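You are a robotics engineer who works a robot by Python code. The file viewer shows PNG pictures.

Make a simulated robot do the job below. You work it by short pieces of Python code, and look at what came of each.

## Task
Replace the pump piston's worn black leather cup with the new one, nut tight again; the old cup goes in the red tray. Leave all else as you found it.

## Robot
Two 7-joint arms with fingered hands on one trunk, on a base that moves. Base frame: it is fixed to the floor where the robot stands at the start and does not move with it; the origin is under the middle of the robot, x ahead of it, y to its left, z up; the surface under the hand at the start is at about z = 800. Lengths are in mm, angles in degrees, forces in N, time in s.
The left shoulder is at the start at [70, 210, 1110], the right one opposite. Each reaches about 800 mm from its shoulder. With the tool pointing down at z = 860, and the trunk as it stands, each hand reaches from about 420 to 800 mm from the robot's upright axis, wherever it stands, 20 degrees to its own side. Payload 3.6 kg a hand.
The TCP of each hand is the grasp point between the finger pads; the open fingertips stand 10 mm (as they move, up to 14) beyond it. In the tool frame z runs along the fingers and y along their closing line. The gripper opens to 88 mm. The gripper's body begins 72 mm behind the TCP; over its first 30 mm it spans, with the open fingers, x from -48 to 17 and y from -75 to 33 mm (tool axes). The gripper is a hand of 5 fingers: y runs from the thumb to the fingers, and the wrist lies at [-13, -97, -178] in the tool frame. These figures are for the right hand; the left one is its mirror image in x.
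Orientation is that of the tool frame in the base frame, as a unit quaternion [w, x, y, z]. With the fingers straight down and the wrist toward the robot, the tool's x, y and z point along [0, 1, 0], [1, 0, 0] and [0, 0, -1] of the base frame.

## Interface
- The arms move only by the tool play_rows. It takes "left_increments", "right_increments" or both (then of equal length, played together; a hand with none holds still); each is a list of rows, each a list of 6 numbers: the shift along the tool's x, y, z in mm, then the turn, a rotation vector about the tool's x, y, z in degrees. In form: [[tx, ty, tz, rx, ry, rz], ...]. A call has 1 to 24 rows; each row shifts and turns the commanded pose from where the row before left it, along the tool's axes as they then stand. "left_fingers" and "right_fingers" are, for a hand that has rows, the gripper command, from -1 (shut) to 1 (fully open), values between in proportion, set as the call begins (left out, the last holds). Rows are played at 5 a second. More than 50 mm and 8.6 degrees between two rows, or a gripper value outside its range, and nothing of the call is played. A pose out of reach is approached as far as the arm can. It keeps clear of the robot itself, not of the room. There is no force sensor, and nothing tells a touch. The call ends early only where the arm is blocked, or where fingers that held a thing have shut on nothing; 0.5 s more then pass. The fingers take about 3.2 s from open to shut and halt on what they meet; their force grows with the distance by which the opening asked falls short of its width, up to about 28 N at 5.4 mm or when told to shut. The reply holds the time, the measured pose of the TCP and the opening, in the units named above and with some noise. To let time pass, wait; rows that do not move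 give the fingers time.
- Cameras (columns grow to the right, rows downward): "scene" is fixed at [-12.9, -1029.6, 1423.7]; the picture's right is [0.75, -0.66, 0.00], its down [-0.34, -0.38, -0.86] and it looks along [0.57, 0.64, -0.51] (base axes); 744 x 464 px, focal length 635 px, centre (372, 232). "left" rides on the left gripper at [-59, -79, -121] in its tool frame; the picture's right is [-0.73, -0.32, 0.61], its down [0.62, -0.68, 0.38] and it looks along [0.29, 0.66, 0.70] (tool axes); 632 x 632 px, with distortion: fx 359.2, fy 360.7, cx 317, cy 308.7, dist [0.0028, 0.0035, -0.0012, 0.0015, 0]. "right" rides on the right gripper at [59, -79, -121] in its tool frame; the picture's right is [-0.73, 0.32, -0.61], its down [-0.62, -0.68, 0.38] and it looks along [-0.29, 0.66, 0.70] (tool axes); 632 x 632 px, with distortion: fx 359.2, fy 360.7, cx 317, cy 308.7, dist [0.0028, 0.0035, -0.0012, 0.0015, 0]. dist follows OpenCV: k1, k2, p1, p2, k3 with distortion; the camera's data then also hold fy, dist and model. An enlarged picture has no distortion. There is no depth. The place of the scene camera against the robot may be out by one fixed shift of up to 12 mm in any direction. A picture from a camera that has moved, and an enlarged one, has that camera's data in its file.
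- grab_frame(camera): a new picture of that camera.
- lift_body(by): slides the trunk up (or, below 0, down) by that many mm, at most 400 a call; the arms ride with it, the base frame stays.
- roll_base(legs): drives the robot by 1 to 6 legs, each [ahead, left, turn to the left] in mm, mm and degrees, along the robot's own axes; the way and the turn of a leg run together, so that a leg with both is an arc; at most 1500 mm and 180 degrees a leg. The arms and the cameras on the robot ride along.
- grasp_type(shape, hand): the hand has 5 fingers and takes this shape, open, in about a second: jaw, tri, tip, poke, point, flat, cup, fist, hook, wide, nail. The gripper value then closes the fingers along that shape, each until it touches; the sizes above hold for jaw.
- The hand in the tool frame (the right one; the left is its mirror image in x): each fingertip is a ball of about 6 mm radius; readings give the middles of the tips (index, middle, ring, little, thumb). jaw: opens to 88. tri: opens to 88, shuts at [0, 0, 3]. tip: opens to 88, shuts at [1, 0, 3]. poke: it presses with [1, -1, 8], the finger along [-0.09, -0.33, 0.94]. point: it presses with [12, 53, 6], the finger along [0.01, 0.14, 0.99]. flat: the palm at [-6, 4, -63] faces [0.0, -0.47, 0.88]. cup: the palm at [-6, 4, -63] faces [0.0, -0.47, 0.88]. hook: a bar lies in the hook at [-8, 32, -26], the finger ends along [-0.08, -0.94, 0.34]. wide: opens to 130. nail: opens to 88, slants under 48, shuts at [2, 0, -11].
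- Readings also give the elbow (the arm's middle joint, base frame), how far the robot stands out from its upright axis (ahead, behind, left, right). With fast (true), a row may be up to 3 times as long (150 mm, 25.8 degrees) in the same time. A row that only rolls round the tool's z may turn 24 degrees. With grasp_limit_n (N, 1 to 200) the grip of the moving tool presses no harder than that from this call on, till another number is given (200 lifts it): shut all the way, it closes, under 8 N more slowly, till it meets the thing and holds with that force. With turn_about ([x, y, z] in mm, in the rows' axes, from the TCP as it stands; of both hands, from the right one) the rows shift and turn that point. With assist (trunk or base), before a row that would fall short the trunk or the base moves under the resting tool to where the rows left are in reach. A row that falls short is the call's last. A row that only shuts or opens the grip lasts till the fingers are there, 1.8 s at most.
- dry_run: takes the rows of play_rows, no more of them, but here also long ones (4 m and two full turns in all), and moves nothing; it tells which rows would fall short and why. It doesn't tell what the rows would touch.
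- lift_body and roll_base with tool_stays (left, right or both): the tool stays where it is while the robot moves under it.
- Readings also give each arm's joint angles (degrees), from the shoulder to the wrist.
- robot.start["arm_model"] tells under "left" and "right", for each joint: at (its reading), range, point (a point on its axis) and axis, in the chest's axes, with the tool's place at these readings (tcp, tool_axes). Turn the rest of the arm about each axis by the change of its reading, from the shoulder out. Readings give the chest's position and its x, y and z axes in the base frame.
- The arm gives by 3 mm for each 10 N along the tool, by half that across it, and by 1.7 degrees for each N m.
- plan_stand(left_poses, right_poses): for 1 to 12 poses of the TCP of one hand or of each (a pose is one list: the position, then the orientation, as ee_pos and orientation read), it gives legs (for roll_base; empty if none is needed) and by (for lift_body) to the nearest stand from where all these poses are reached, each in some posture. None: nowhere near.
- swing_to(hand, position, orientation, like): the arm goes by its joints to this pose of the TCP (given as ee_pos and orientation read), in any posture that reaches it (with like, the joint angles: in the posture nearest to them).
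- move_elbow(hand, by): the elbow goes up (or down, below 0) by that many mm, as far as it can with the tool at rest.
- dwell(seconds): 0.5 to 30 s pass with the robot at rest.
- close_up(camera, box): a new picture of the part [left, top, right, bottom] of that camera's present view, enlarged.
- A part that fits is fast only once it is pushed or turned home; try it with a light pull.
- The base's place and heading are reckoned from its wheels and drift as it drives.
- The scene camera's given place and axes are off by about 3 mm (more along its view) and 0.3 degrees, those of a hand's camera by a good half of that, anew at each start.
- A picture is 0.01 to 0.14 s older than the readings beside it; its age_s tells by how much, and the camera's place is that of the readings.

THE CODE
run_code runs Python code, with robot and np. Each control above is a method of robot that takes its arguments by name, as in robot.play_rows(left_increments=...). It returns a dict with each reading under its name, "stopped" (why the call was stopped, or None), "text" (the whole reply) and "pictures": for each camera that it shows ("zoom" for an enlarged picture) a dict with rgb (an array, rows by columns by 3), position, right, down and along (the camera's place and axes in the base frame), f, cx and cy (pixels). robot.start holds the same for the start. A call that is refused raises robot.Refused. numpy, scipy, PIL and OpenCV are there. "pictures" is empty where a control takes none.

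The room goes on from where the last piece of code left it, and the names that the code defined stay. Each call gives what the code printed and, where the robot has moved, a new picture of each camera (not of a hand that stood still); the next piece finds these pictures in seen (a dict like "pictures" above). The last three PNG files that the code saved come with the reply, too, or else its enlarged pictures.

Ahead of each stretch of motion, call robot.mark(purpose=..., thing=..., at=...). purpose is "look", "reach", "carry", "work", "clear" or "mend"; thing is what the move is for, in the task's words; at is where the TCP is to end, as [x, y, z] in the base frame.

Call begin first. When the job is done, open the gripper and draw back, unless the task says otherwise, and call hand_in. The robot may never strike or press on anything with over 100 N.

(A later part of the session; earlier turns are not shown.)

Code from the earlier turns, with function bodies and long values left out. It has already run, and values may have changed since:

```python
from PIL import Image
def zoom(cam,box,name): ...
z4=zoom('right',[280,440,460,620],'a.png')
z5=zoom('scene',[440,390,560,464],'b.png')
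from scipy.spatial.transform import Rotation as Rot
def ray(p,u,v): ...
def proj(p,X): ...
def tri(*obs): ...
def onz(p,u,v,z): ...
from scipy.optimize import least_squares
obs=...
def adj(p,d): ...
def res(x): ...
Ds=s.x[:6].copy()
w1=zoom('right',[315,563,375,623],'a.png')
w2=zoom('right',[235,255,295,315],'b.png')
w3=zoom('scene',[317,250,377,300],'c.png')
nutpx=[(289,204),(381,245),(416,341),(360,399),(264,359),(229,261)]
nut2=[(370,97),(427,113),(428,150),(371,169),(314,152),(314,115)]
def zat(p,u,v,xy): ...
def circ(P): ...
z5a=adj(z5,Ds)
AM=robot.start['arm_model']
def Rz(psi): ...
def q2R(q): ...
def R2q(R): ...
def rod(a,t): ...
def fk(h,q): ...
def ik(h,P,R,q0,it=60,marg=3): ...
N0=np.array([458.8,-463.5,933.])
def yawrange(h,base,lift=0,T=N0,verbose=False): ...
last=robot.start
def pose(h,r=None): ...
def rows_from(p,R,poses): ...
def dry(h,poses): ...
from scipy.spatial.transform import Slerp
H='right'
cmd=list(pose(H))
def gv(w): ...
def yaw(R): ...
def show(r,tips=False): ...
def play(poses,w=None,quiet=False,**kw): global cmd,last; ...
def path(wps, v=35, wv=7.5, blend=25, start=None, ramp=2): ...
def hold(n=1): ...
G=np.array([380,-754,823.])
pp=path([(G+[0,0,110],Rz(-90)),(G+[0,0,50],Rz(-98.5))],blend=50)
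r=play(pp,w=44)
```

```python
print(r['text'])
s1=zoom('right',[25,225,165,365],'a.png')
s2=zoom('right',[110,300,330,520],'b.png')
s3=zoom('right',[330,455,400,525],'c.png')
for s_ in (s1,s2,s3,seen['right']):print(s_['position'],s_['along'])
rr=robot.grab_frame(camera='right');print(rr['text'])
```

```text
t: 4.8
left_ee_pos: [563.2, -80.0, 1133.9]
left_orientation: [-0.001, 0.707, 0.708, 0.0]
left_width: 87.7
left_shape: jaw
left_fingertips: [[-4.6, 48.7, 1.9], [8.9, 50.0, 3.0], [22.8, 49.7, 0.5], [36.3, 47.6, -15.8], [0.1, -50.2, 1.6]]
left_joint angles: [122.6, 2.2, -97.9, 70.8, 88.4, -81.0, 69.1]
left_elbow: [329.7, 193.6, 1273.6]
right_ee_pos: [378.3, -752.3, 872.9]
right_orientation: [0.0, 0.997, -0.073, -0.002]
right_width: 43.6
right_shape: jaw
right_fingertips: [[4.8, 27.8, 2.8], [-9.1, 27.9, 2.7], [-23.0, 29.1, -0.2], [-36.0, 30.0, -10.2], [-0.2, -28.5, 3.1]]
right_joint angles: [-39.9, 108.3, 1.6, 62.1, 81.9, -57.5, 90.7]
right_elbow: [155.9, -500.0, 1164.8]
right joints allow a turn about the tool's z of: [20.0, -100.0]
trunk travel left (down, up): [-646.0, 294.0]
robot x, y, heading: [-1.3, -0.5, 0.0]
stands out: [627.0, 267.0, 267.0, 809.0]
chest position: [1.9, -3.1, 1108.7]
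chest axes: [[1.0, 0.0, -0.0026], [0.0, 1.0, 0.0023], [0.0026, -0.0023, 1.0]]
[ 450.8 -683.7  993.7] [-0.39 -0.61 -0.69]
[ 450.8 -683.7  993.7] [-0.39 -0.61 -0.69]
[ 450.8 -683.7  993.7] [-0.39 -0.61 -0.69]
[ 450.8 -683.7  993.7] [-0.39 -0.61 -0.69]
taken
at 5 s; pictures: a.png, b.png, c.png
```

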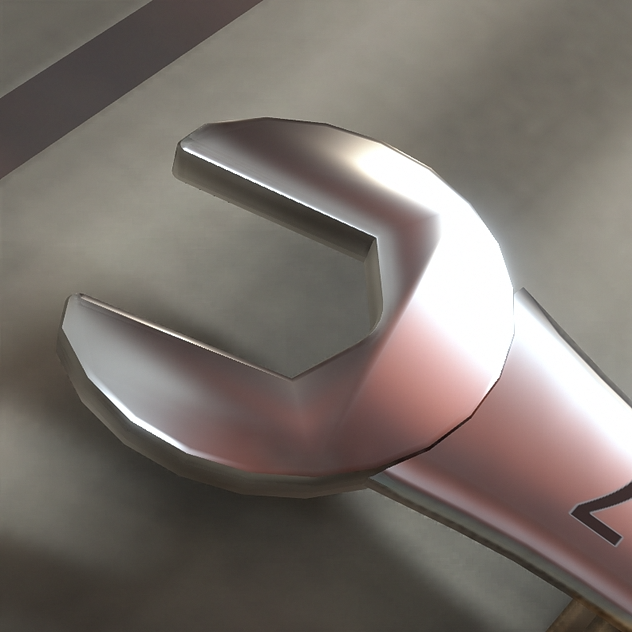

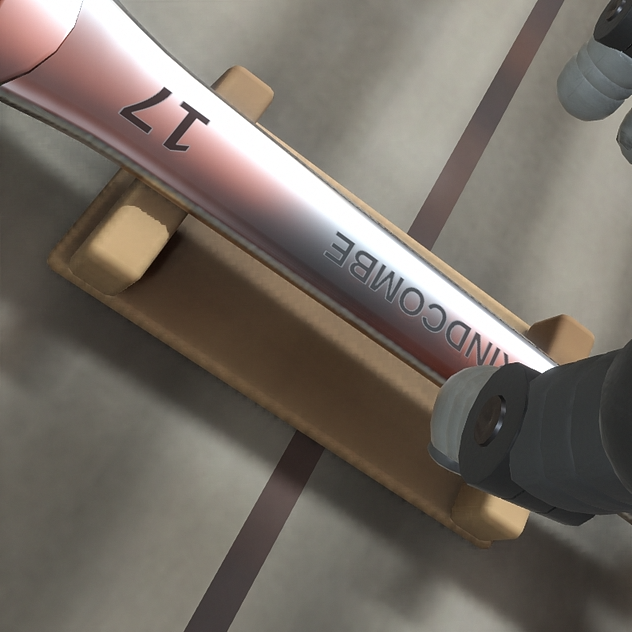

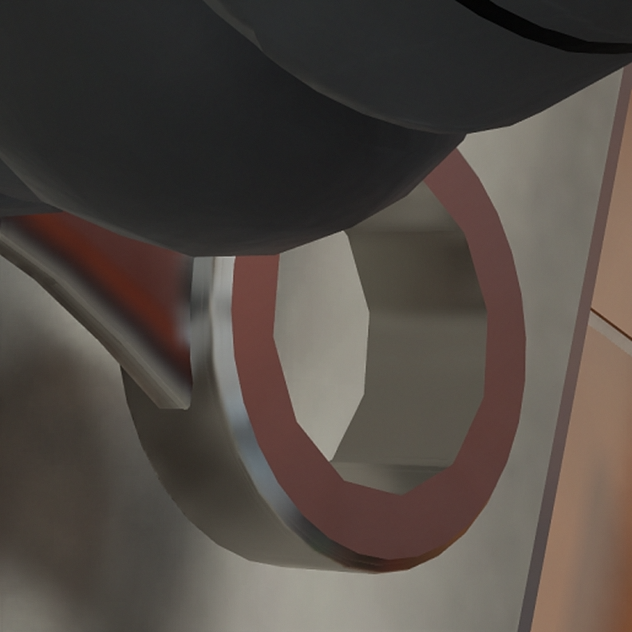

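```python
print('17',tri((z4,372,125),(s2,165,120)))
print('E end',tri((z4,340,213),(s2,339,248)))
print('C',tri((z4,320,273),(s2,433,318)))
print('postC',tri((z4,322,118),(s2,128,240)))
print('postA',tri((z4,232,335),(s2,497,512)))
print('ring',tri((w1,327,334),(s3,379,325)))
print('jaw',tri((z5a,456,346),(s1,294,379)),tri((z5a,538,394),(s1,376,236)),tri((z5a,503,289),(s1,80,296)),tri((z5a,586,341),(s1,182,146)))
for z in (823,826,829):
    J=np.array([onz(s1,u,v,z) for u,v in[(80,295),(294,379),(376,237),(182,148),(381,322)]]);print(J)
    d1=J[0]-J[1];d2=J[3]-J[2];print(np.degrees(np.arctan2(d1[1],d1[0])),np.degrees(np.arctan2(d2[1],d2[0])),np.linalg.norm(np.cross(J[2]-J[1],d1/np.linalg.norm(d1))))
    print('jaw bottom',zat(s1,364,260,J[2]))
    P=np.array([onz(s3,u,v,z) for u,v in [(273,335),(296,422),(344,481),(403,494),(453,466),(484,397),(487,316),(466,233)]]);print(circ(P))
    print('ring bottom',zat(s3,369,312,P[6]))
for uv in [(190,203),(440,378),(255,127),(530,341)]:print(uv,onz(s2,*uv,824))
```

```text
17 (array([ 430.88, -760.29,  828.69]), [1.0, 1.0])
E end (array([ 395.24, -754.35,  828.13]), [0.79, 0.79])
C (array([ 373.55, -751.18,  827.53]), [1.1, 1.1])
postC (array([ 425.63, -743.15,  820.02]), [1.02, 1.02])
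postA (array([ 344.01, -728.09,  817.29]), [1.4, 1.4])
ring (array([ 290.71, -737.74,  828.81]), [1.28, 1.28])
jaw (array([ 466.37, -758.75,  823.75]), [0.7, 0.7]) (array([ 468.46, -776.33,  824.18]), [0.66, 0.66]) (array([ 484.48, -756.32,  823.82]), [0.62, 0.62]) (array([ 486.6 , -774.66,  823.52]), [0.32, 0.32])
[[ 484.18 -756.32  823.  ]
 [ 465.89 -758.57  823.  ]
 [ 468.   -776.39  823.  ]
 [ 486.31 -774.52  823.  ]
 [ 462.81 -768.24  823.  ]]
7.015434107912751 5.822890673966743 17.93821703141334
jaw bottom 817.3897355519492
(array([ 286.08, -738.81]), np.float64(10.24), array([-0.14,  0.11,  0.11, -0.1 ,  0.01, -0.01, -0.08,  0.1 ]))
ring bottom 811.8267178192901
[[ 483.59 -755.04  826.  ]
 [ 465.62 -757.26  826.  ]
 [ 467.69 -774.76  826.  ]
 [ 485.69 -772.92  826.  ]
 [ 462.6  -766.76  826.  ]]
7.015434107912719 5.822890673966614 17.622958384112597
jaw bottom 820.4883342241469
(array([ 288.97, -737.84]), np.float64(10.06), array([-0.14,  0.11,  0.1 , -0.1 ,  0.01, -0.01, -0.07,  0.1 ]))
ring bottom 815.0230848171936
[[ 483.01 -753.77  829.  ]
 [ 465.36 -755.94  829.  ]
 [ 467.39 -773.13  829.  ]
 [ 485.07 -771.33  829.  ]
 [ 462.39 -765.27  829.  ]]
7.015434107912686 5.822890673966462 17.30769973681185
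jaw bottom 823.5869328963447
(array([ 291.87, -736.87]), np.float64(9.88), array([-0.14,  0.1 ,  0.1 , -0.1 ,  0.01, -0.01, -0.07,  0.1 ]))
ring bottom 818.219451815097
(190, 203) [ 421.   -750.68  824.  ]
(440, 378) [ 367.66 -742.24  824.  ]
(255, 127) [ 417.07 -768.18  824.  ]
(530, 341) [ 351.49 -756.06  824.  ]
at 5 s; pictures: none, as the robot has not moved
```

```python
def off(): return pose(H)[0]-cmd[0]
G=np.array([380,-751.2,825.3])
play(path([(G-off(),Rz(-99))],v=20))
r=play(hold(1),w=0);show(r,True)
grip_cmd=[cmd[0].copy(),cmd[1].copy()];grip_meas=pose(H)
g1=zoom('right',[40,130,380,470],'a.png')
g2=zoom('scene',[420,400,545,464],'b.png')
```

```text
t 6.2 stop None pos [ 379.  -752.9  826.6] yaw -99.06 tilt [-0.35 -0.09] w 43.6 | err [-2.7  0.   1.2] chestz 1108.7
t 8.2 stop None pos [ 378.  -752.4  827.9] yaw -98.95 tilt [-0.35 -0.09] w 12.1 | err [-3.7  0.5  2.5] chestz 1109.3
t 8.2 stop None pos [ 378.  -752.4  827.9] yaw -98.95 tilt [-0.35 -0.09] w 12.1 | err [-3.7  0.5  2.5] chestz 1109.3
[[5.1, 13.3, 3.1], [-8.7, 12.4, 2.7], [-22.6, 9.5, 0.9], [-36.5, 9.4, -9.9], [-0.4, -11.5, 3.1]] [-55.3, 109.9, 7.7, 58.7, 85.3, -51.3, 94.1] [173.6, -496.1, 1146.3]
at 8 s; pictures: scene, right, a.png, b.png
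```

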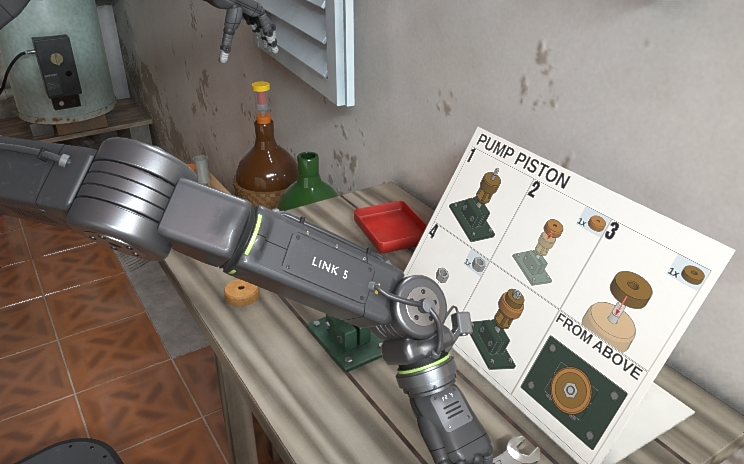

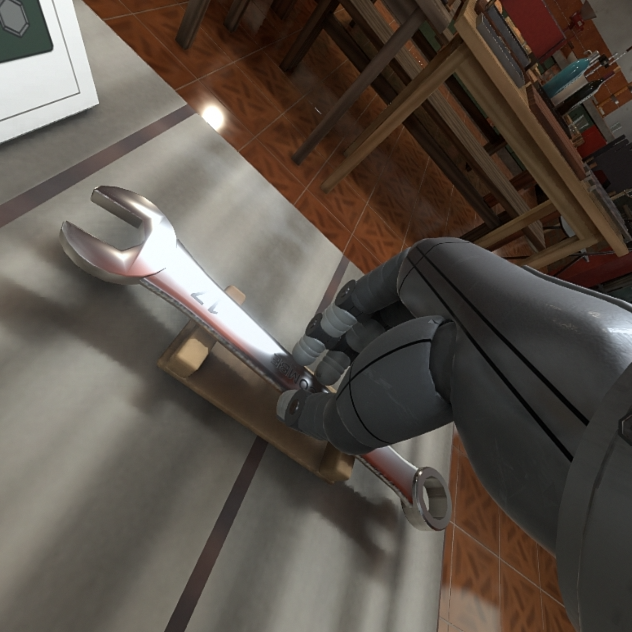

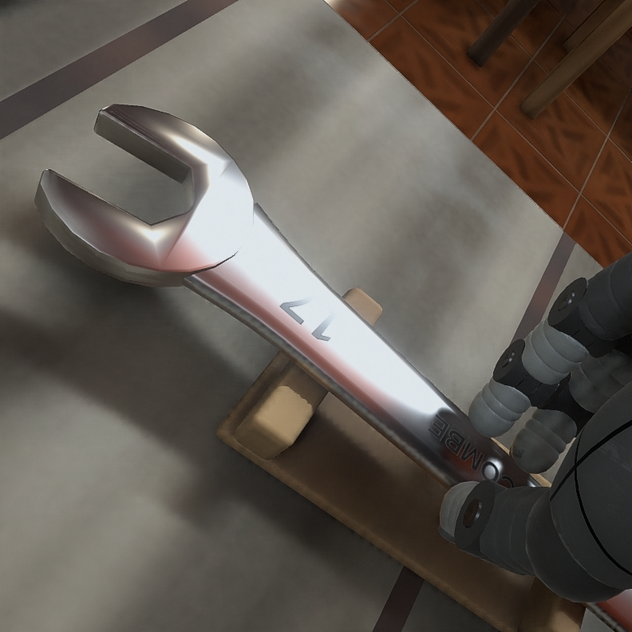

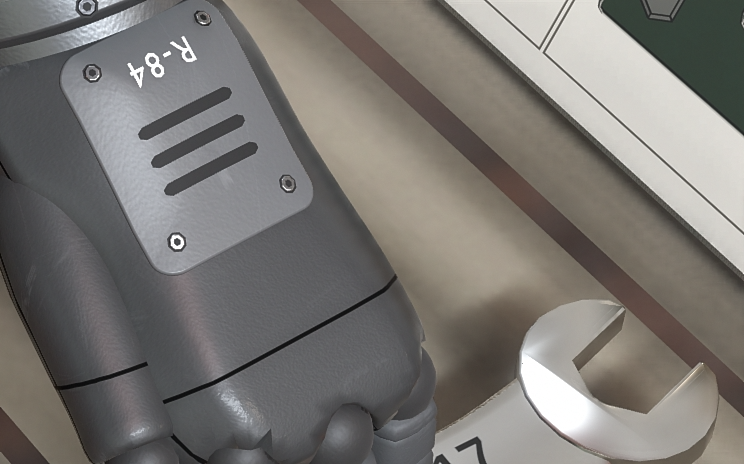

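```python
import re,ast
def true_cmd(n=8):
    p,R=pose(H);tips=np.array(last['right_fingertips']);acc=[]
    for k in range(n):
        d=np.ones(3)*(k/n-0.5)
        t=robot.dry_run(right_increments=[[float(x) for x in np.r_[R.T@d,0,0,0]]])['text']
        T=np.array(ast.literal_eval(t.split('(base frame): ')[1].split('\n')[0]))
        acc.append((T-tips@R.T).mean(0)-d)
    return np.mean(acc,0)
print(true_cmd(),pose(H)[0],cmd[0])
print(robot.dry_run(right_increments=[[0,0,0,0,0,0]]).keys())
g2a=adj(g2,Ds)
g3=zoom('right',[50,165,190,305],'a.png')
```

```text
[ 380.13 -751.99  826.1 ] [ 378.  -752.4  827.9] [ 381.7 -752.9  825.4]
dict_keys(['stopped', 'text', 'every row is in reach', 'right fingertips at the last pose, as now bent (base frame)', 'pictures'])
at 8 s; pictures: scene, a.png
```

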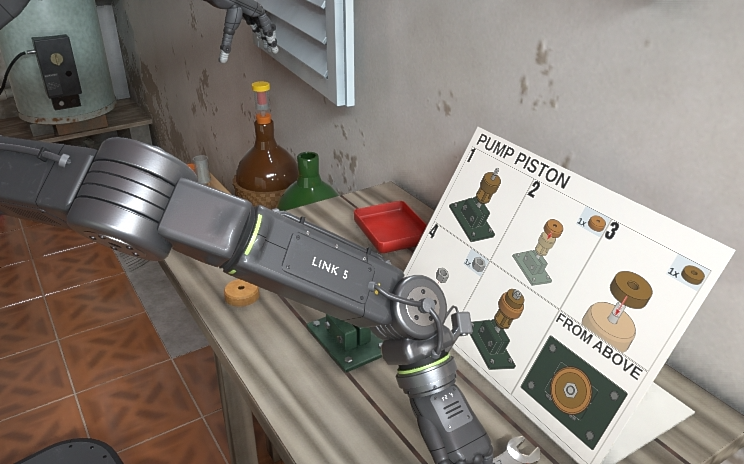

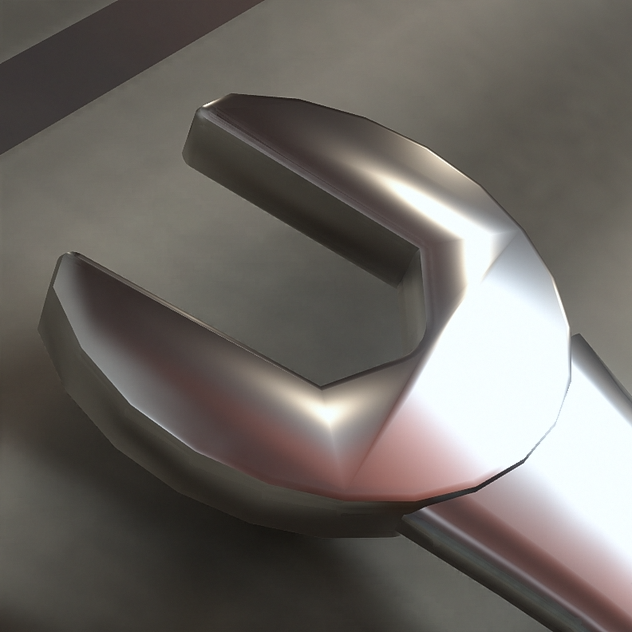

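```python
cmd[0]=true_cmd();grip_cmd=[cmd[0].copy(),cmd[1].copy()]
seatT=np.array([94.8,-2.2,3.9])
def sp_pose(seat,psi,R0=None):
    R=Rz(psi) if R0 is None else Rz(psi)@R0
    return (np.array(seat,float)-R@seatT,R)
def u(a): return np.array([np.cos(np.radians(a)),np.sin(np.radians(a)),0])
for jd in(-9.2,50.8):
    psi=jd-105.3
    wp=[(cmd[0]+[0,0,90],cmd[1]),sp_pose(N0-50*u(jd)+[0,-60,35],psi),sp_pose(N0-33*u(jd)+[0,0,6],psi),sp_pose(N0,psi)]+[sp_pose(N0,psi+a) for a in range(15,100,15)]
    print(jd,dry(H,wp))
```

```text
-9.2 every row is in reach
right fingertips at the last pose, as now bent (base frame): [[437.0, -552.0, 933.0], [431.0, -564.0, 933.0], [422.0, -576.0, 935.0], [417.0, -588.0, 946.0], [413.0, -546.0, 933.0]]
50.8 every row is in reach
right fingertips at the last pose, as now bent (base frame): [[526.0, -528.0, 933.0], [533.0, -540.0, 933.0], [538.0, -554.0, 935.0], [546.0, -564.0, 946.0], [508.0, -547.0, 933.0]]
at 8 s; pictures: scene
```

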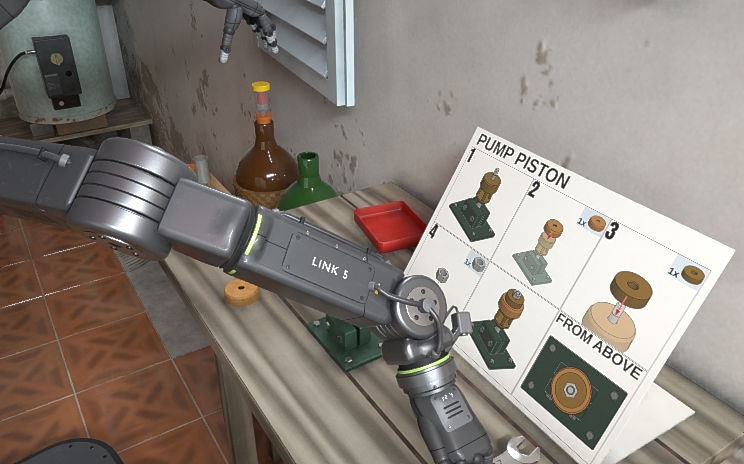

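```python
jd=-9.2;psi=jd-105.3
wp=[(cmd[0]+[0,0,70],cmd[1]),sp_pose(N0-55*u(jd)+[0,-80,35],psi+3),sp_pose(N0-33*u(jd)+[0,0,7],psi)]
pp=path(wp,v=32,blend=40)
print(len(pp),dry(H,pp))
robot.mark(purpose='carry',thing='spanner to the nut',at=[float(x) for x in sp_pose(N0,psi)[0]])
r=play(pp);show(r,True)
print(true_cmd())
def views(hb=(10,120,200,310),sb=(297,235,377,295)):
    a=zoom('right',list(hb),'a.png');b=adj(zoom('scene',list(sb),'b.png'),Ds);return a,b
a1,b1=views()
```

```text
15 every row is in reach
right fingertips at the last pose, as now bent (base frame): [[341.0, -435.0, 940.0], [328.0, -428.0, 939.0], [317.0, -420.0, 941.0], [305.0, -414.0, 952.0], [347.0, -410.0, 940.0]]
t 9.5 stop stopped in row 5 (right hand): the held thing left the tool; the commanded pose is now the measured one pos [ 371.1 -714.   909.3] yaw -100.67 tilt [ 0.09 -0.24] w 0.0 | err [  32.05 -293.09  -34.6 ] chestz 1109.6
t: 9.5
left_ee_pos: [563.1, -80.4, 1133.1]
left_orientation: [-0.001, 0.707, 0.708, 0.0]
left_width: 87.7
left_shape: jaw
left_fingertips: [[-4.6, 48.7, 1.9], [8.9, 50.0, 3.0], [22.8, 49.7, 0.5], [36.3, 47.6, -15.8], [0.1, -50.2, 1.6]]
left_joint angles: [122.5, 2.2, -97.9, 70.8, 88.4, -81.0, 69.1]
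left_elbow: [330.8, 189.8, 1269.4]
right_ee_pos: [371.1, -714.0, 909.3]
right_orientation: [0.002, 0.996, -0.093, 0.001]
right_width: 0.0
right_shape: jaw
right_fingertips: [[4.7, 4.3, 3.8], [-9.4, 3.9, 3.6], [-22.6, 3.6, -0.3], [-36.6, 3.6, -10.2], [-0.1, -4.0, 3.1]]
right_joint angles: [-16.7, 109.4, -13.4, 76.5, 76.7, -66.4, 98.9]
right_elbow: [128.4, -504.2, 1194.4]
right joints allow a turn about the tool's z of: [40.0, -120.0]
trunk travel left (down, up): [-645.0, 295.0]
robot x, y, heading: [-1.3, -0.5, 0.0]
stands out: [627.0, 267.0, 267.0, 751.0]
chest position: [1.8, -2.5, 1109.6]
chest axes: [[1.0, 0.0001, -0.0021], [-0.0001, 1.0, 0.0018], [0.0021, -0.0018, 1.0]]
stopped in row 5 (right hand): the held thing left the tool; the commanded pose is now the measured one
Traceback (most recent call last):
  File "code17", line 7, in <module>
    r=play(pp);show(r,True)
  File "code11", line 20, in play
    print(r['text']);raise RuntimeError('stopped')
                     ^^^^^^^^^^^^^^^^^^^^^^^^^^^^^
RuntimeError: stopped
at 10 s; pictures: scene, right
```

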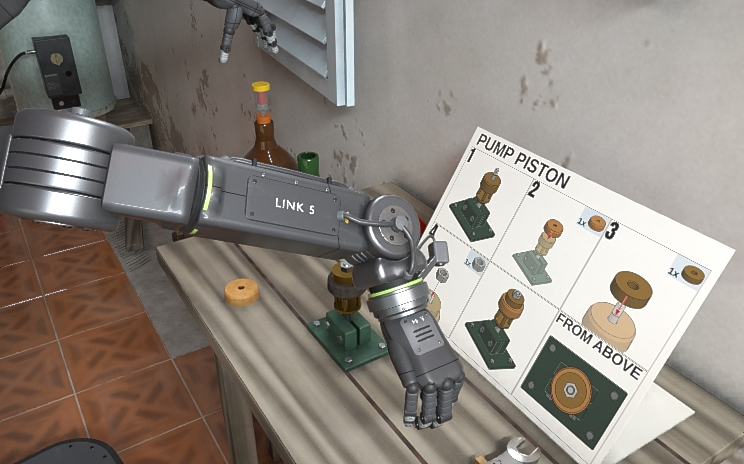

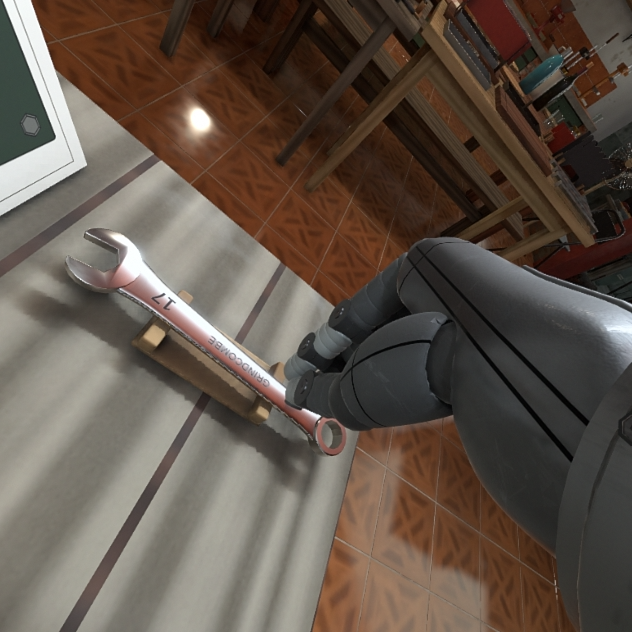

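```python
cmd=list(pose(H))
h1=zoom('right',[50,205,165,320],'a.png')
h2=zoom('right',[120,270,290,440],'b.png')
h3=zoom('scene',[460,400,580,464],'c.png')
```

```text
at 10 s; pictures: a.png, b.png, c.png
```

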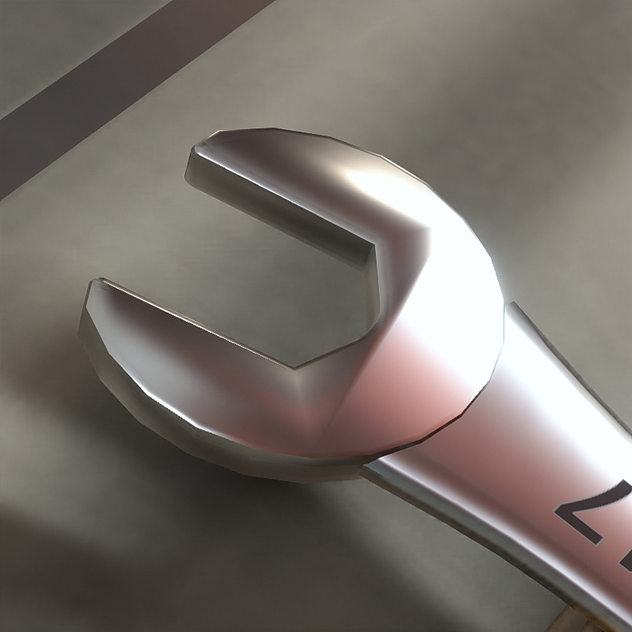

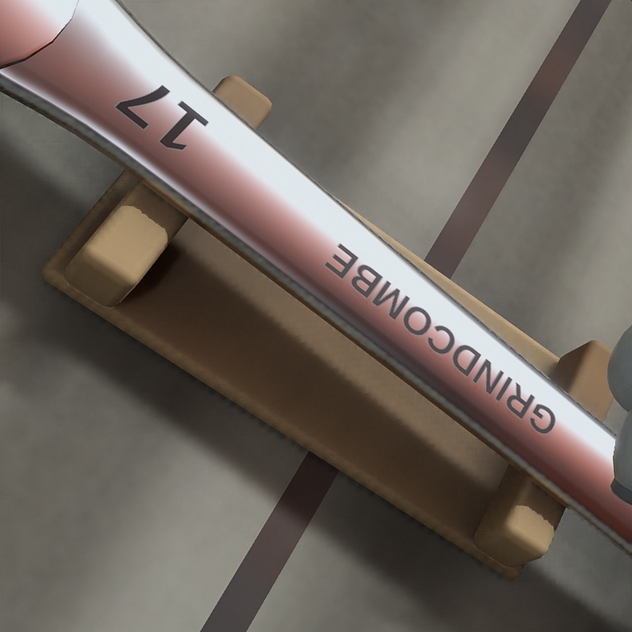

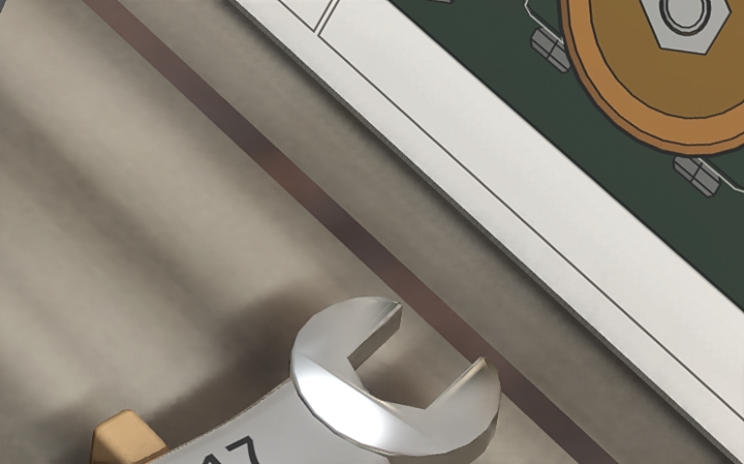

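```python
from PIL import ImageDraw
h4=zoom('right',[0,90,110,200],'a.png')
h5=zoom('scene',[525,385,645,460],'b.png')
def draw(p,name,polys=(),pts=(),col=(255,0,0)):
    im=Image.fromarray(p['rgb']);d=ImageDraw.Draw(im)
    for P in polys:
        q=proj(p,P);d.line([tuple(x) for x in q],fill=col,width=1)
    for P in pts:
        x,y=proj(p,P)[0];d.line([(x-4,y),(x+4,y)],fill=(0,255,0));d.line([(x,y-4),(x,y+4)],fill=(0,255,0))
    im.save(name)
def ball(p,c,r):
    d=c-p['position'];d/=np.linalg.norm(d);a=np.cross(d,[0,0,1.]);a/=np.linalg.norm(a);b=np.cross(d,a)
    t=np.linspace(0,2*np.pi,40)[:,None];return c+r*(np.cos(t)*a+np.sin(t)*b)
def tipsW(r=None):
    p,R=pose(H,r);return p+np.array((r or last)['right_fingertips'])@R.T
h6=zoom('right',[260,320,360,420],'c.png')
draw(h6,'c.png',[ball(h6,c,6) for c in tipsW()[[0,1,4]]],tipsW()[[0,1,4]])
```

```text
at 10 s; pictures: a.png, b.png, c.png
```

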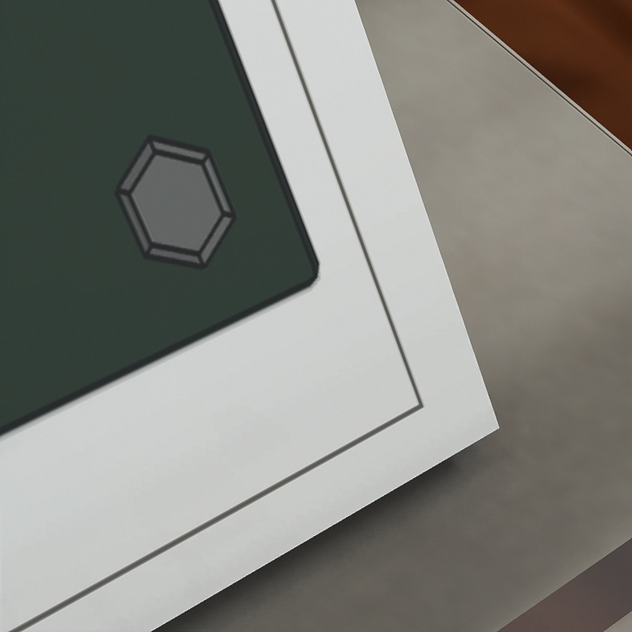

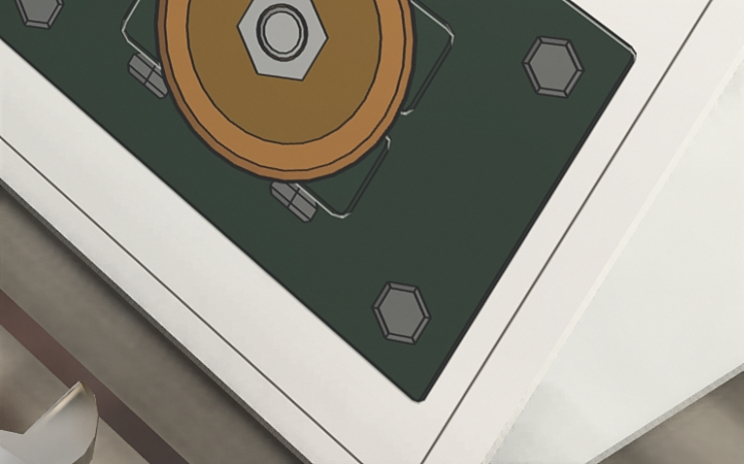

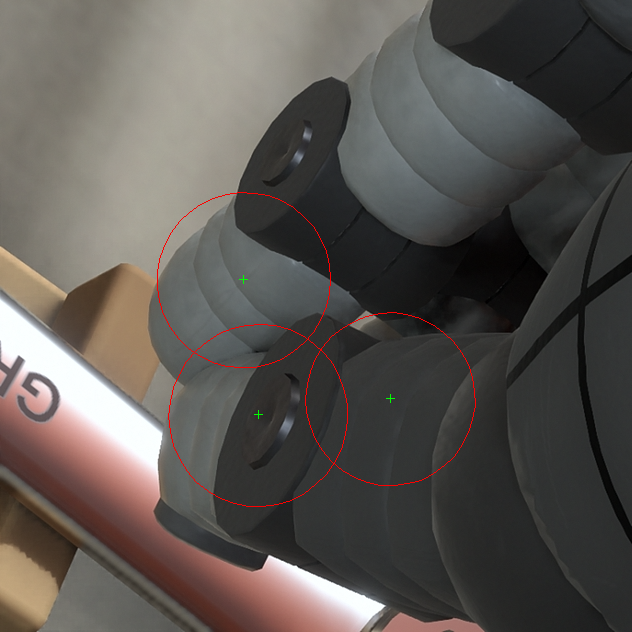

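```python
def adjH(p,d):
    # correction in the camera's own axes (rides with the hand)
    q=dict(p);C=np.array([p['right'],p['down'],p['along']]).T
    q['position']=p['position']+C@d[:3];C=C@Rot.from_rotvec(np.radians(d[3:])).as_matrix()
    q['right'],q['down'],q['along']=C.T;return q
for k,(a,b) in enumerate(zip(nutpx,nut2)): obs['nut%d'%k]=[('r',w2,*a),('s',w3,*b)]
obs['dbolt']=[('r',h4,176,201.5),('s',h5,402,313)]
obs['dcorner']=[('r',h4,316,279),('s',h5,421,401)]
obs['j1']=[('r',h1,296,368),('s',h3,348,357)]
obs['j2']=[('r',h1,374,244),('s',h3,425,409)]
obs['j0']=[('r',h1,104,279),('s',h3,401,303)]
obs['j3']=[('r',h1,195,147),('s',h3,481,358)]
obs['k1']=[('r',s1,294,379),('s',z5,456,346)]
obs['k2']=[('r',s1,376,236),('s',z5,538,394)]
obs['m1']=[('r',g3,322,387),('s',g2,572,360)]
obs['m2']=[('r',g3,419,247),('s',g2,646,414)]
obs['17']=[('r',z4,372,125),('r',s2,165,120)]
obs['E']=[('r',z4,340,213),('r',s2,339,248)]
obs['C']=[('r',z4,320,273),('r',s2,433,318)]
obs['ring']=[('r',w1,327,334),('r',s3,379,325)]
obs['restc']=[('r',s2,47,262),('r',h2,42,274),('r',g1,217,433)]
def bundle(extra=None):
    global Ds,Dr,XB
    names=list(obs)
    X0=np.array([tri(*[(p,u_,v) for c,p,u_,v in obs[n]])[0] for n in names])
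    keys=sorted({tuple(p['position']) for n in names for c,p,_,_ in obs[n] if c=='r'});nk=len(keys)
    def res(x,rep=False):
        D={'s':x[:6],'r':x[6:12],'l':x[12:18]};E=x[18:18+6*nk].reshape(-1,6);X=x[18+6*nk:].reshape(-1,3);r=[];cache={}
        for n,P in zip(names,X):
            for c,p,u_,v in obs[n]:
                if id(p) not in cache:
                    cache[id(p)]=adjH(p,D[c]+E[keys.index(tuple(p['position']))]) if c=='r' else adj(p,D[c])
                q=cache[id(p)];Y=P-q['position'];zc=Y@q['along']
                e=np.array([q['cx']+q['f']*(Y@q['right'])/zc-u_,q['cy']+q['f']*(Y@q['down'])/zc-v])
                if rep and abs(e).max()>4:print('  big',n,c,e)
                r+=list(e/2.0)
        r+=list(D['s']/[7,7,7,.25,.25,.25])+list(D['r']/[1.7,1.7,3,.17,.17,.17])+list(D['l']/[2,2,2,.17,.17,.17])+list((E/[.2,.2,.2,.06,.06,.06]).ravel())
        Xd=dict(zip(names,X))
        r+=[(np.linalg.norm(Xd['nut%d'%k]-Xd['nut%d'%(k+3)])-19.63)/0.12 for k in range(3)]
        if extra:r+=list(extra(Xd,D))
        return np.array(r)
    s=least_squares(res,np.r_[np.zeros(18+6*nk),X0.ravel()],loss='soft_l1',f_scale=2)
    res(s.x,True)
    cov=np.linalg.inv(s.jac.T@s.jac)
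    print(s.cost,s.x[:18].reshape(3,6),np.sqrt(np.diag(cov))[:12],sep='\n')
    Ds=s.x[:6].copy();Dr=s.x[6:12].copy();XB=dict(zip(names,s.x[18+6*nk:].reshape(-1,3)))
bundle()
for n,P in XB.items():print(n,P)
```

```text
23.115246555178935
[[ 5.96 -8.09 -3.63  0.18 -0.3  -0.11]
 [-0.57 -0.08  0.21  0.15 -0.14  0.21]
 [ 0.58  0.78  0.73  0.01 -0.04  0.09]]
[2.76 2.61 3.13 0.15 0.16 0.18 1.34 1.16 1.51 0.14 0.13 0.14]
tc [ 881.86 -105.36  800.44]
gr [753.01 -84.43 800.61]
tr1 [ 702.37 -191.05  826.33]
tr2 [ 799.48 -223.61  825.42]
tr3 [ 754.34 -349.23  824.34]
tr4 [ 656.81 -317.46  826.84]
stud [ 459.32 -462.24  938.1 ]
bolt [ 480.53 -513.46  812.26]
cup [ 398.9  -261.94  819.06]
card [ 587.02 -425.26  805.47]
cardline [ 588.48 -434.73  811.57]
17 [ 432.1  -761.75  824.1 ]
nut0 [ 465.26 -455.03  936.74]
nut1 [ 468.75 -464.13  936.71]
nut2 [ 462.64 -471.72  936.5 ]
nut3 [ 452.79 -470.17  936.73]
nut4 [ 449.37 -461.    936.66]
nut5 [ 455.35 -453.52  936.93]
dbolt [ 536.87 -815.73  834.16]
dcorner [ 529.25 -825.98  823.97]
j1 [ 466.99 -762.55  822.45]
j2 [ 467.96 -780.05  822.85]
j0 [ 485.15 -761.36  822.65]
j3 [ 486.5  -779.86  822.66]
k1 [ 467.01 -759.09  822.68]
k2 [ 469.1  -776.73  823.21]
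m1 [ 466.87 -763.2   823.84]
m2 [ 467.77 -780.86  823.3 ]
E [ 395.89 -755.28  824.46]
C [ 374.08 -751.78  823.95]
ring [ 290.81 -737.86  825.59]
restc [ 434.67 -740.02  801.22]
at 10 s; pictures: none, as the robot has not moved
```

```python
h2a=adjH(h2,Dr)
A_=onz(h2a,163,117,823.3);B_=onz(h2a,541,419,823.3);print(A_,B_)
hd=np.degrees(np.arctan2(*(A_-B_)[1::-1]));print(hd)
G=B_+(A_-B_)*(381-B_[0])/(A_[0]-B_[0]);G[2]=820.3;print(G)
cmd[0]=true_cmd();print(cmd[0],pose(H)[0])
robot.mark(purpose='mend',thing='spanner',at=[float(x) for x in G])
r=play(path([(G+[0.5,0,50],Rz(hd-90)),(G+[0.5,0.3,0],Rz(hd-90))],v=14),w=42)
print(true_cmd())
h7=adjH(zoom('right',[170,280,400,510],'a.png'),Dr)
draw(h7,'a.png',[ball(h7,c,6) for c in tipsW()[[0,1,4]]],list(tipsW()[[0,1,4]])+[A_,B_,XB['restc']])
```

```text
[ 431.17 -762.22  823.3 ] [ 351.31 -743.45  823.3 ]
-13.228672569689317
[ 381.   -750.42  820.3 ]
[ 371.26 -714.87  908.26] [ 371.1 -714.   909.3]
t 12.1 stop None pos [ 382.6 -748.2  821.2] yaw -102.86 tilt [ 0.1  -0.13] w 41.8 | err [1.1  1.92 0.9 ] chestz 1108.6
[ 381.44 -749.8   820.28]
at 12 s; pictures: scene, right, a.png
```

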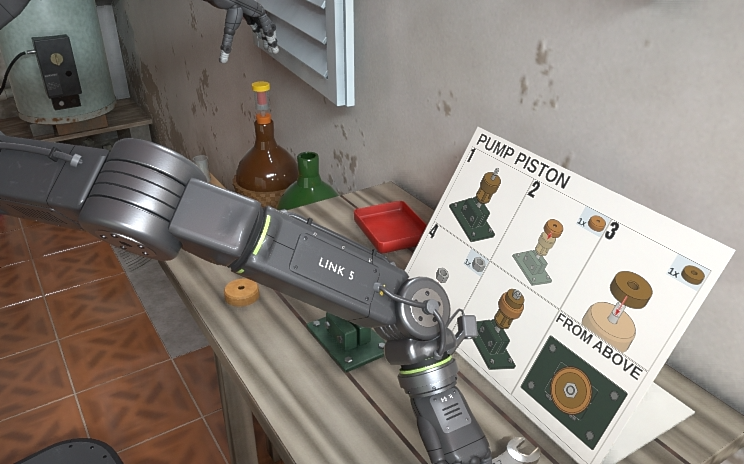

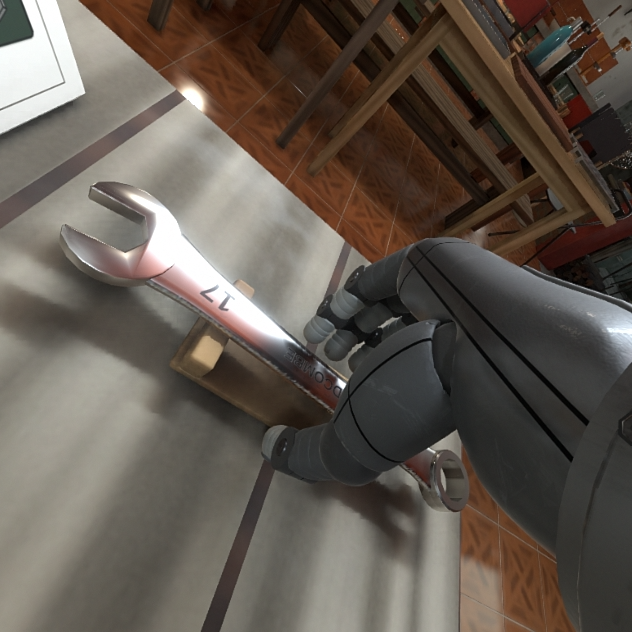

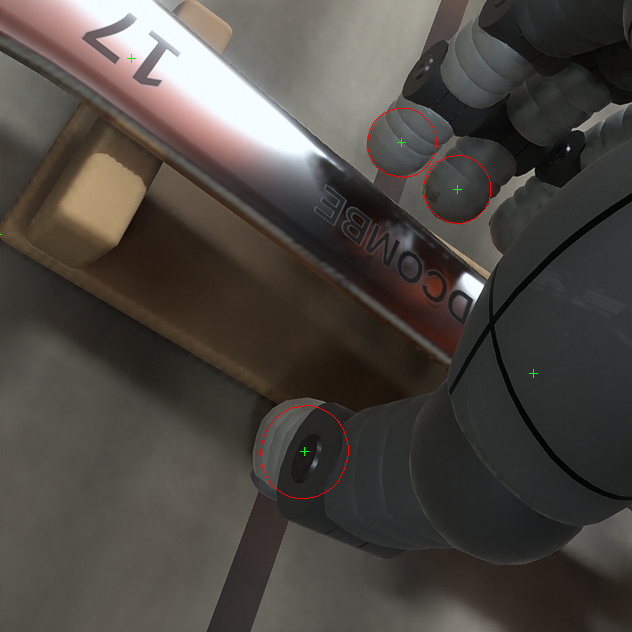

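```python
r=play([(cmd[0]+[-0.5,-1.0,-0.6],cmd[1])],w=0)
show(r,True)
if r['right_width']>18:
    r=play(hold(1),w=0);show(r,True)
g1=adjH(zoom('right',[40,130,380,470],'a.png'),Dr)
g2=zoom('scene',[460,400,580,464],'b.png')
```

```text
t 12.8 stop None pos [ 381.8 -750.6  820.7] yaw -102.86 tilt [ 0.1  -0.13] w 31.0 | err [0.8  0.52 1.  ] chestz 1108.6
t 12.8 stop None pos [ 381.8 -750.6  820.7] yaw -102.86 tilt [ 0.1  -0.13] w 31.0 | err [0.8  0.52 1.  ] chestz 1108.6
[[4.7, 19.9, 2.9], [-9.2, 19.1, 3.1], [-23.0, 20.3, -0.2], [-36.1, 20.8, -9.7], [0.7, -22.5, 2.0]] [-60.4, 111.2, 10.8, 56.7, 87.3, -52.6, 97.4] [184.9, -495.4, 1139.9]
t 13.7 stop None pos [ 382.  -750.8  820.9] yaw -102.86 tilt [ 0.1  -0.13] w 13.0 | err [1.   0.32 1.2 ] chestz 1108.6
t 13.7 stop None pos [ 382.  -750.8  820.9] yaw -102.86 tilt [ 0.1  -0.13] w 13.0 | err [1.   0.32 1.2 ] chestz 1108.6
[[4.6, 9.6, 3.3], [-9.4, 9.1, 2.7], [-23.2, 6.4, 1.2], [-35.6, 6.8, -9.8], [0.2, -17.6, 3.0]] [-60.4, 111.2, 10.9, 56.6, 87.3, -52.5, 97.3] [184.9, -495.4, 1139.9]
at 14 s; pictures: scene, right, a.png, b.png
```

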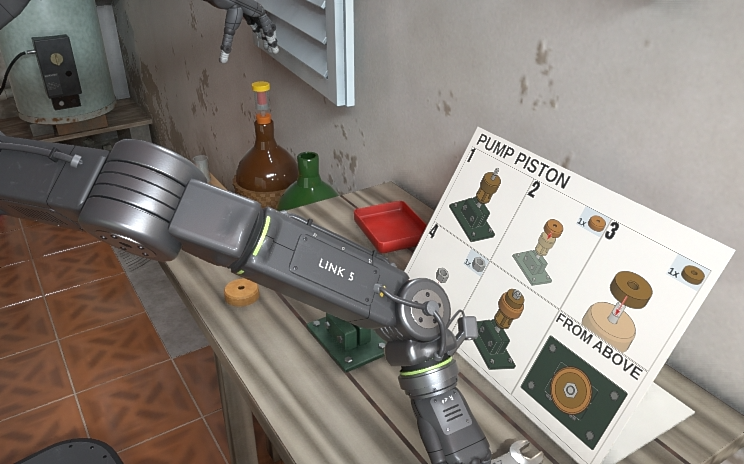

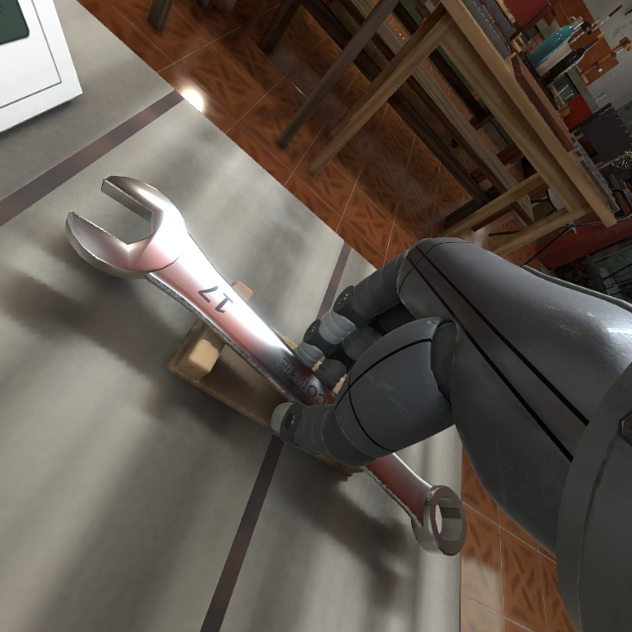

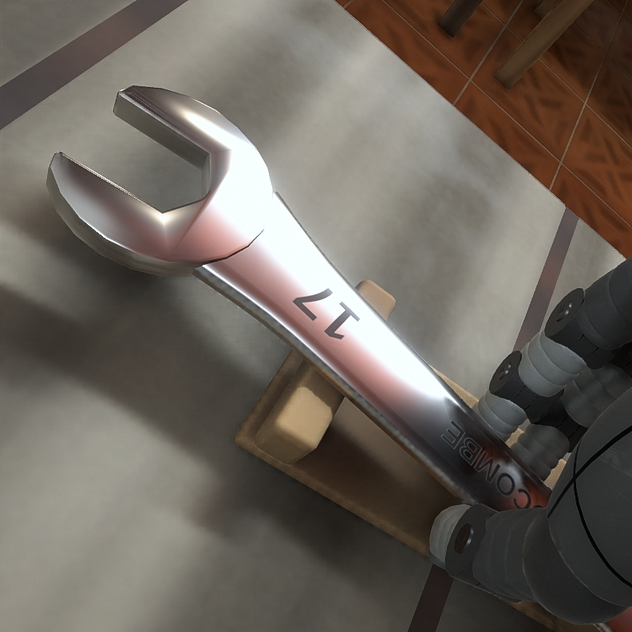

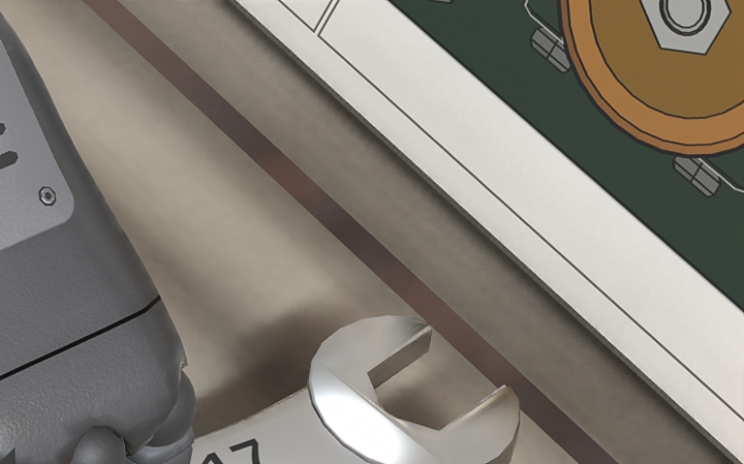

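```python
g2a=adj(g2,Ds)
for a,b in [((61,152),(431,325)),((163,213),(367,373)),((208,152),(440,431)),((120,91),(503,386))]:
    print(tri((g1,*a),(g2a,*b)))
g3=adjH(zoom('right',[60,160,200,300],'a.png'),Dr)
g4=adjH(zoom('right',[395,475,485,565],'b.png'),Dr)
```

```text
(array([ 484.72, -769.08,  823.73]), [0.06, 0.06])
(array([ 466.29, -767.88,  823.46]), [0.03, 0.03])
(array([ 465.25, -785.56,  824.06]), [0.26, 0.26])
(array([ 483.11, -787.27,  824.26]), [0.64, 0.64])
at 14 s; pictures: a.png, b.png
```

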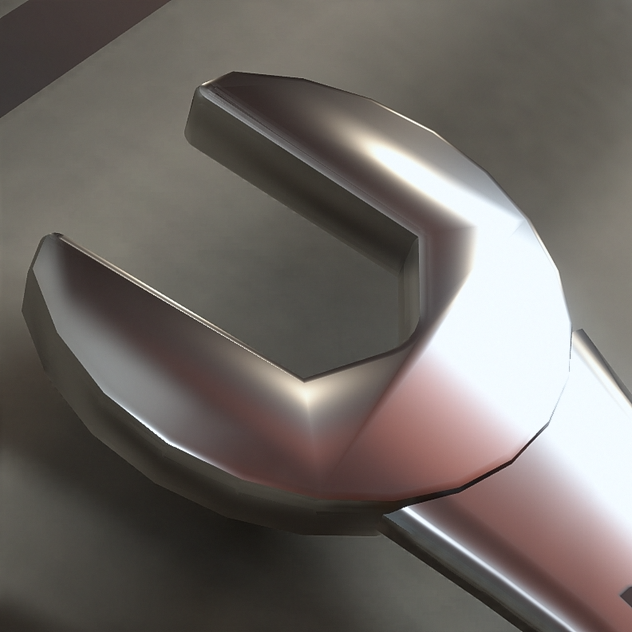

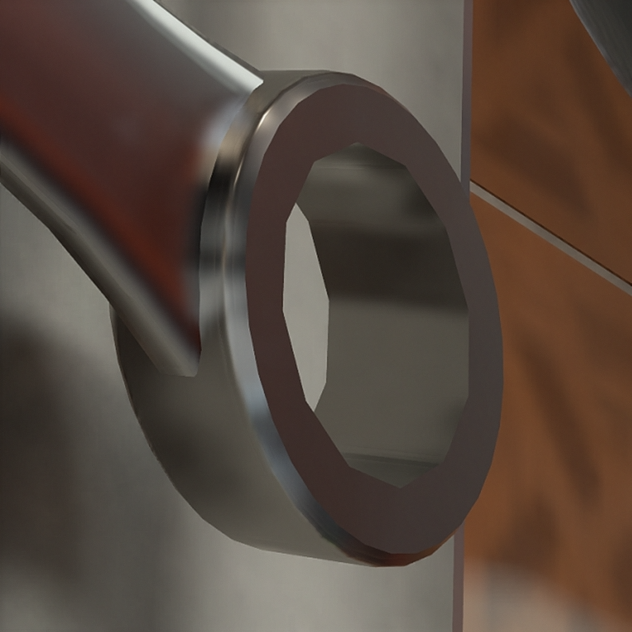

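```python
seatT=np.array([92.5,5.85,0.1]);N0=np.array([459.0,-462.6,932.8])
jd=-9.0;psi=jd-98.9
up=[(cmd[0]+[0,0,z],cmd[1]) for z in (4,11,22)]
wp=[(cmd[0]+[0,0,70],cmd[1]),sp_pose(N0-55*u(jd)+[0,-80,35],psi),sp_pose(N0-33*u(jd)+[0,0,6],psi)]
pp=up+path(wp,v=32,blend=40,start=up[-1])
print(len(pp),dry(H,pp))
robot.mark(purpose='carry',thing='spanner to the nut',at=[float(x) for x in sp_pose(N0,psi)[0]])
r=play(pp);show(r,True)
print(true_cmd())
def views(hb=(10,120,200,310),sb=(297,235,377,295)):
    a=adjH(zoom('right',list(hb),'a.png'),Dr);b=adj(zoom('scene',list(sb),'b.png'),Ds);return a,b
a1,b1=views((0,100,200,300))
```

```text
18 every row is in reach
right fingertips at the last pose, as now bent (base frame): [[342.0, -435.0, 935.0], [329.0, -430.0, 935.0], [317.0, -422.0, 937.0], [305.0, -418.0, 948.0], [346.0, -407.0, 935.0]]
t 18.6 stop None pos [ 339.9 -423.2  938.8] yaw -107.95 tilt [-0.02 -0.11] w 0.0 | err [-0.28  0.24 -0.1 ] chestz 1110.2
t 18.6 stop None pos [ 339.9 -423.2  938.8] yaw -107.95 tilt [-0.02 -0.11] w 0.0 | err [-0.28  0.24 -0.1 ] chestz 1110.2
[[5.8, 4.1, 3.0], [-8.0, -7.9, -2.0], [-21.5, -3.5, -2.0], [-35.7, 4.6, -10.3], [-0.2, 4.1, -2.1]] [-17.0, 140.8, -6.6, 129.7, 96.1, -72.5, 152.8] [165.9, -408.2, 1328.0]
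[ 339.31 -423.62  938.11]
at 19 s; pictures: scene, right, a.png, b.png
```

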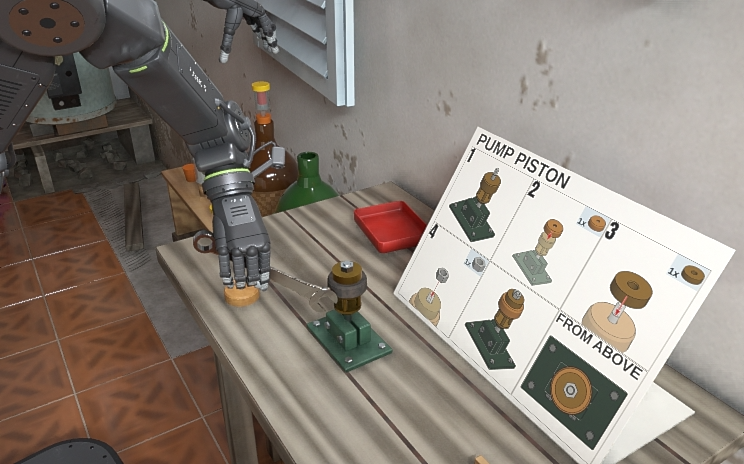

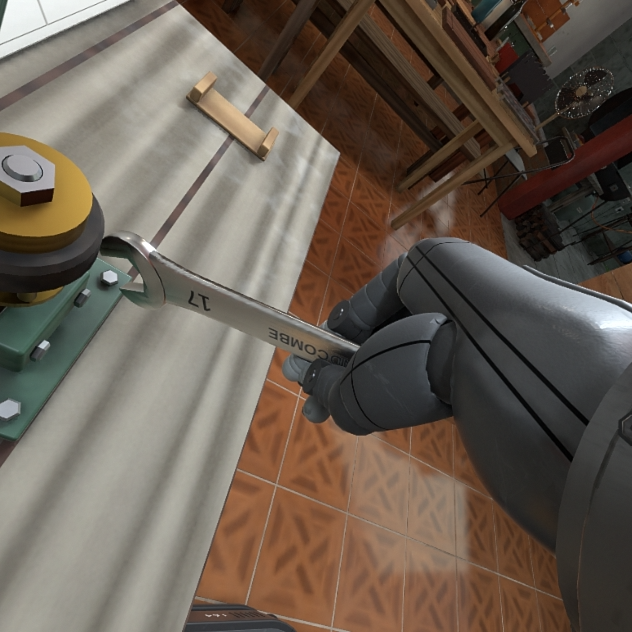

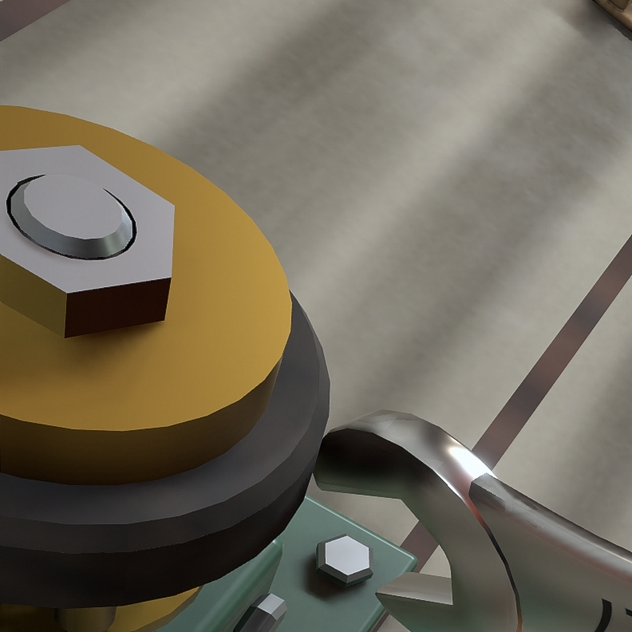

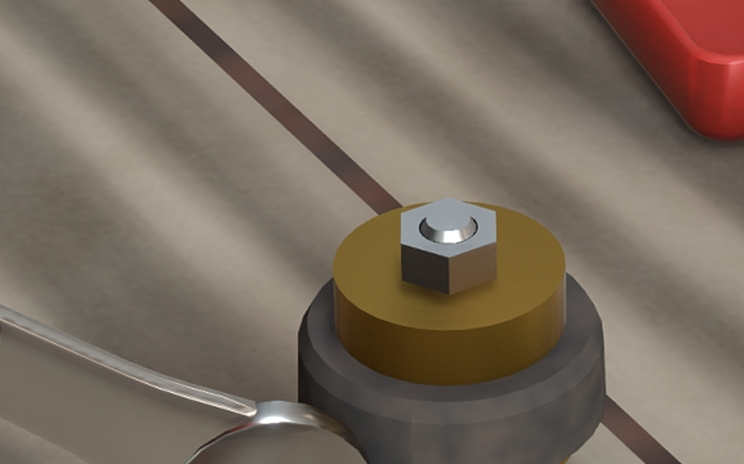

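```python
e1=adj(zoom('scene',[180,215,350,321],'a.png'),Ds)
e2=adjH(zoom('right',[250,280,410,440],'b.png'),Dr)
e3=adjH(zoom('right',[90,210,230,350],'c.png'),Dr)
```

```text
at 19 s; pictures: a.png, b.png, c.png
```

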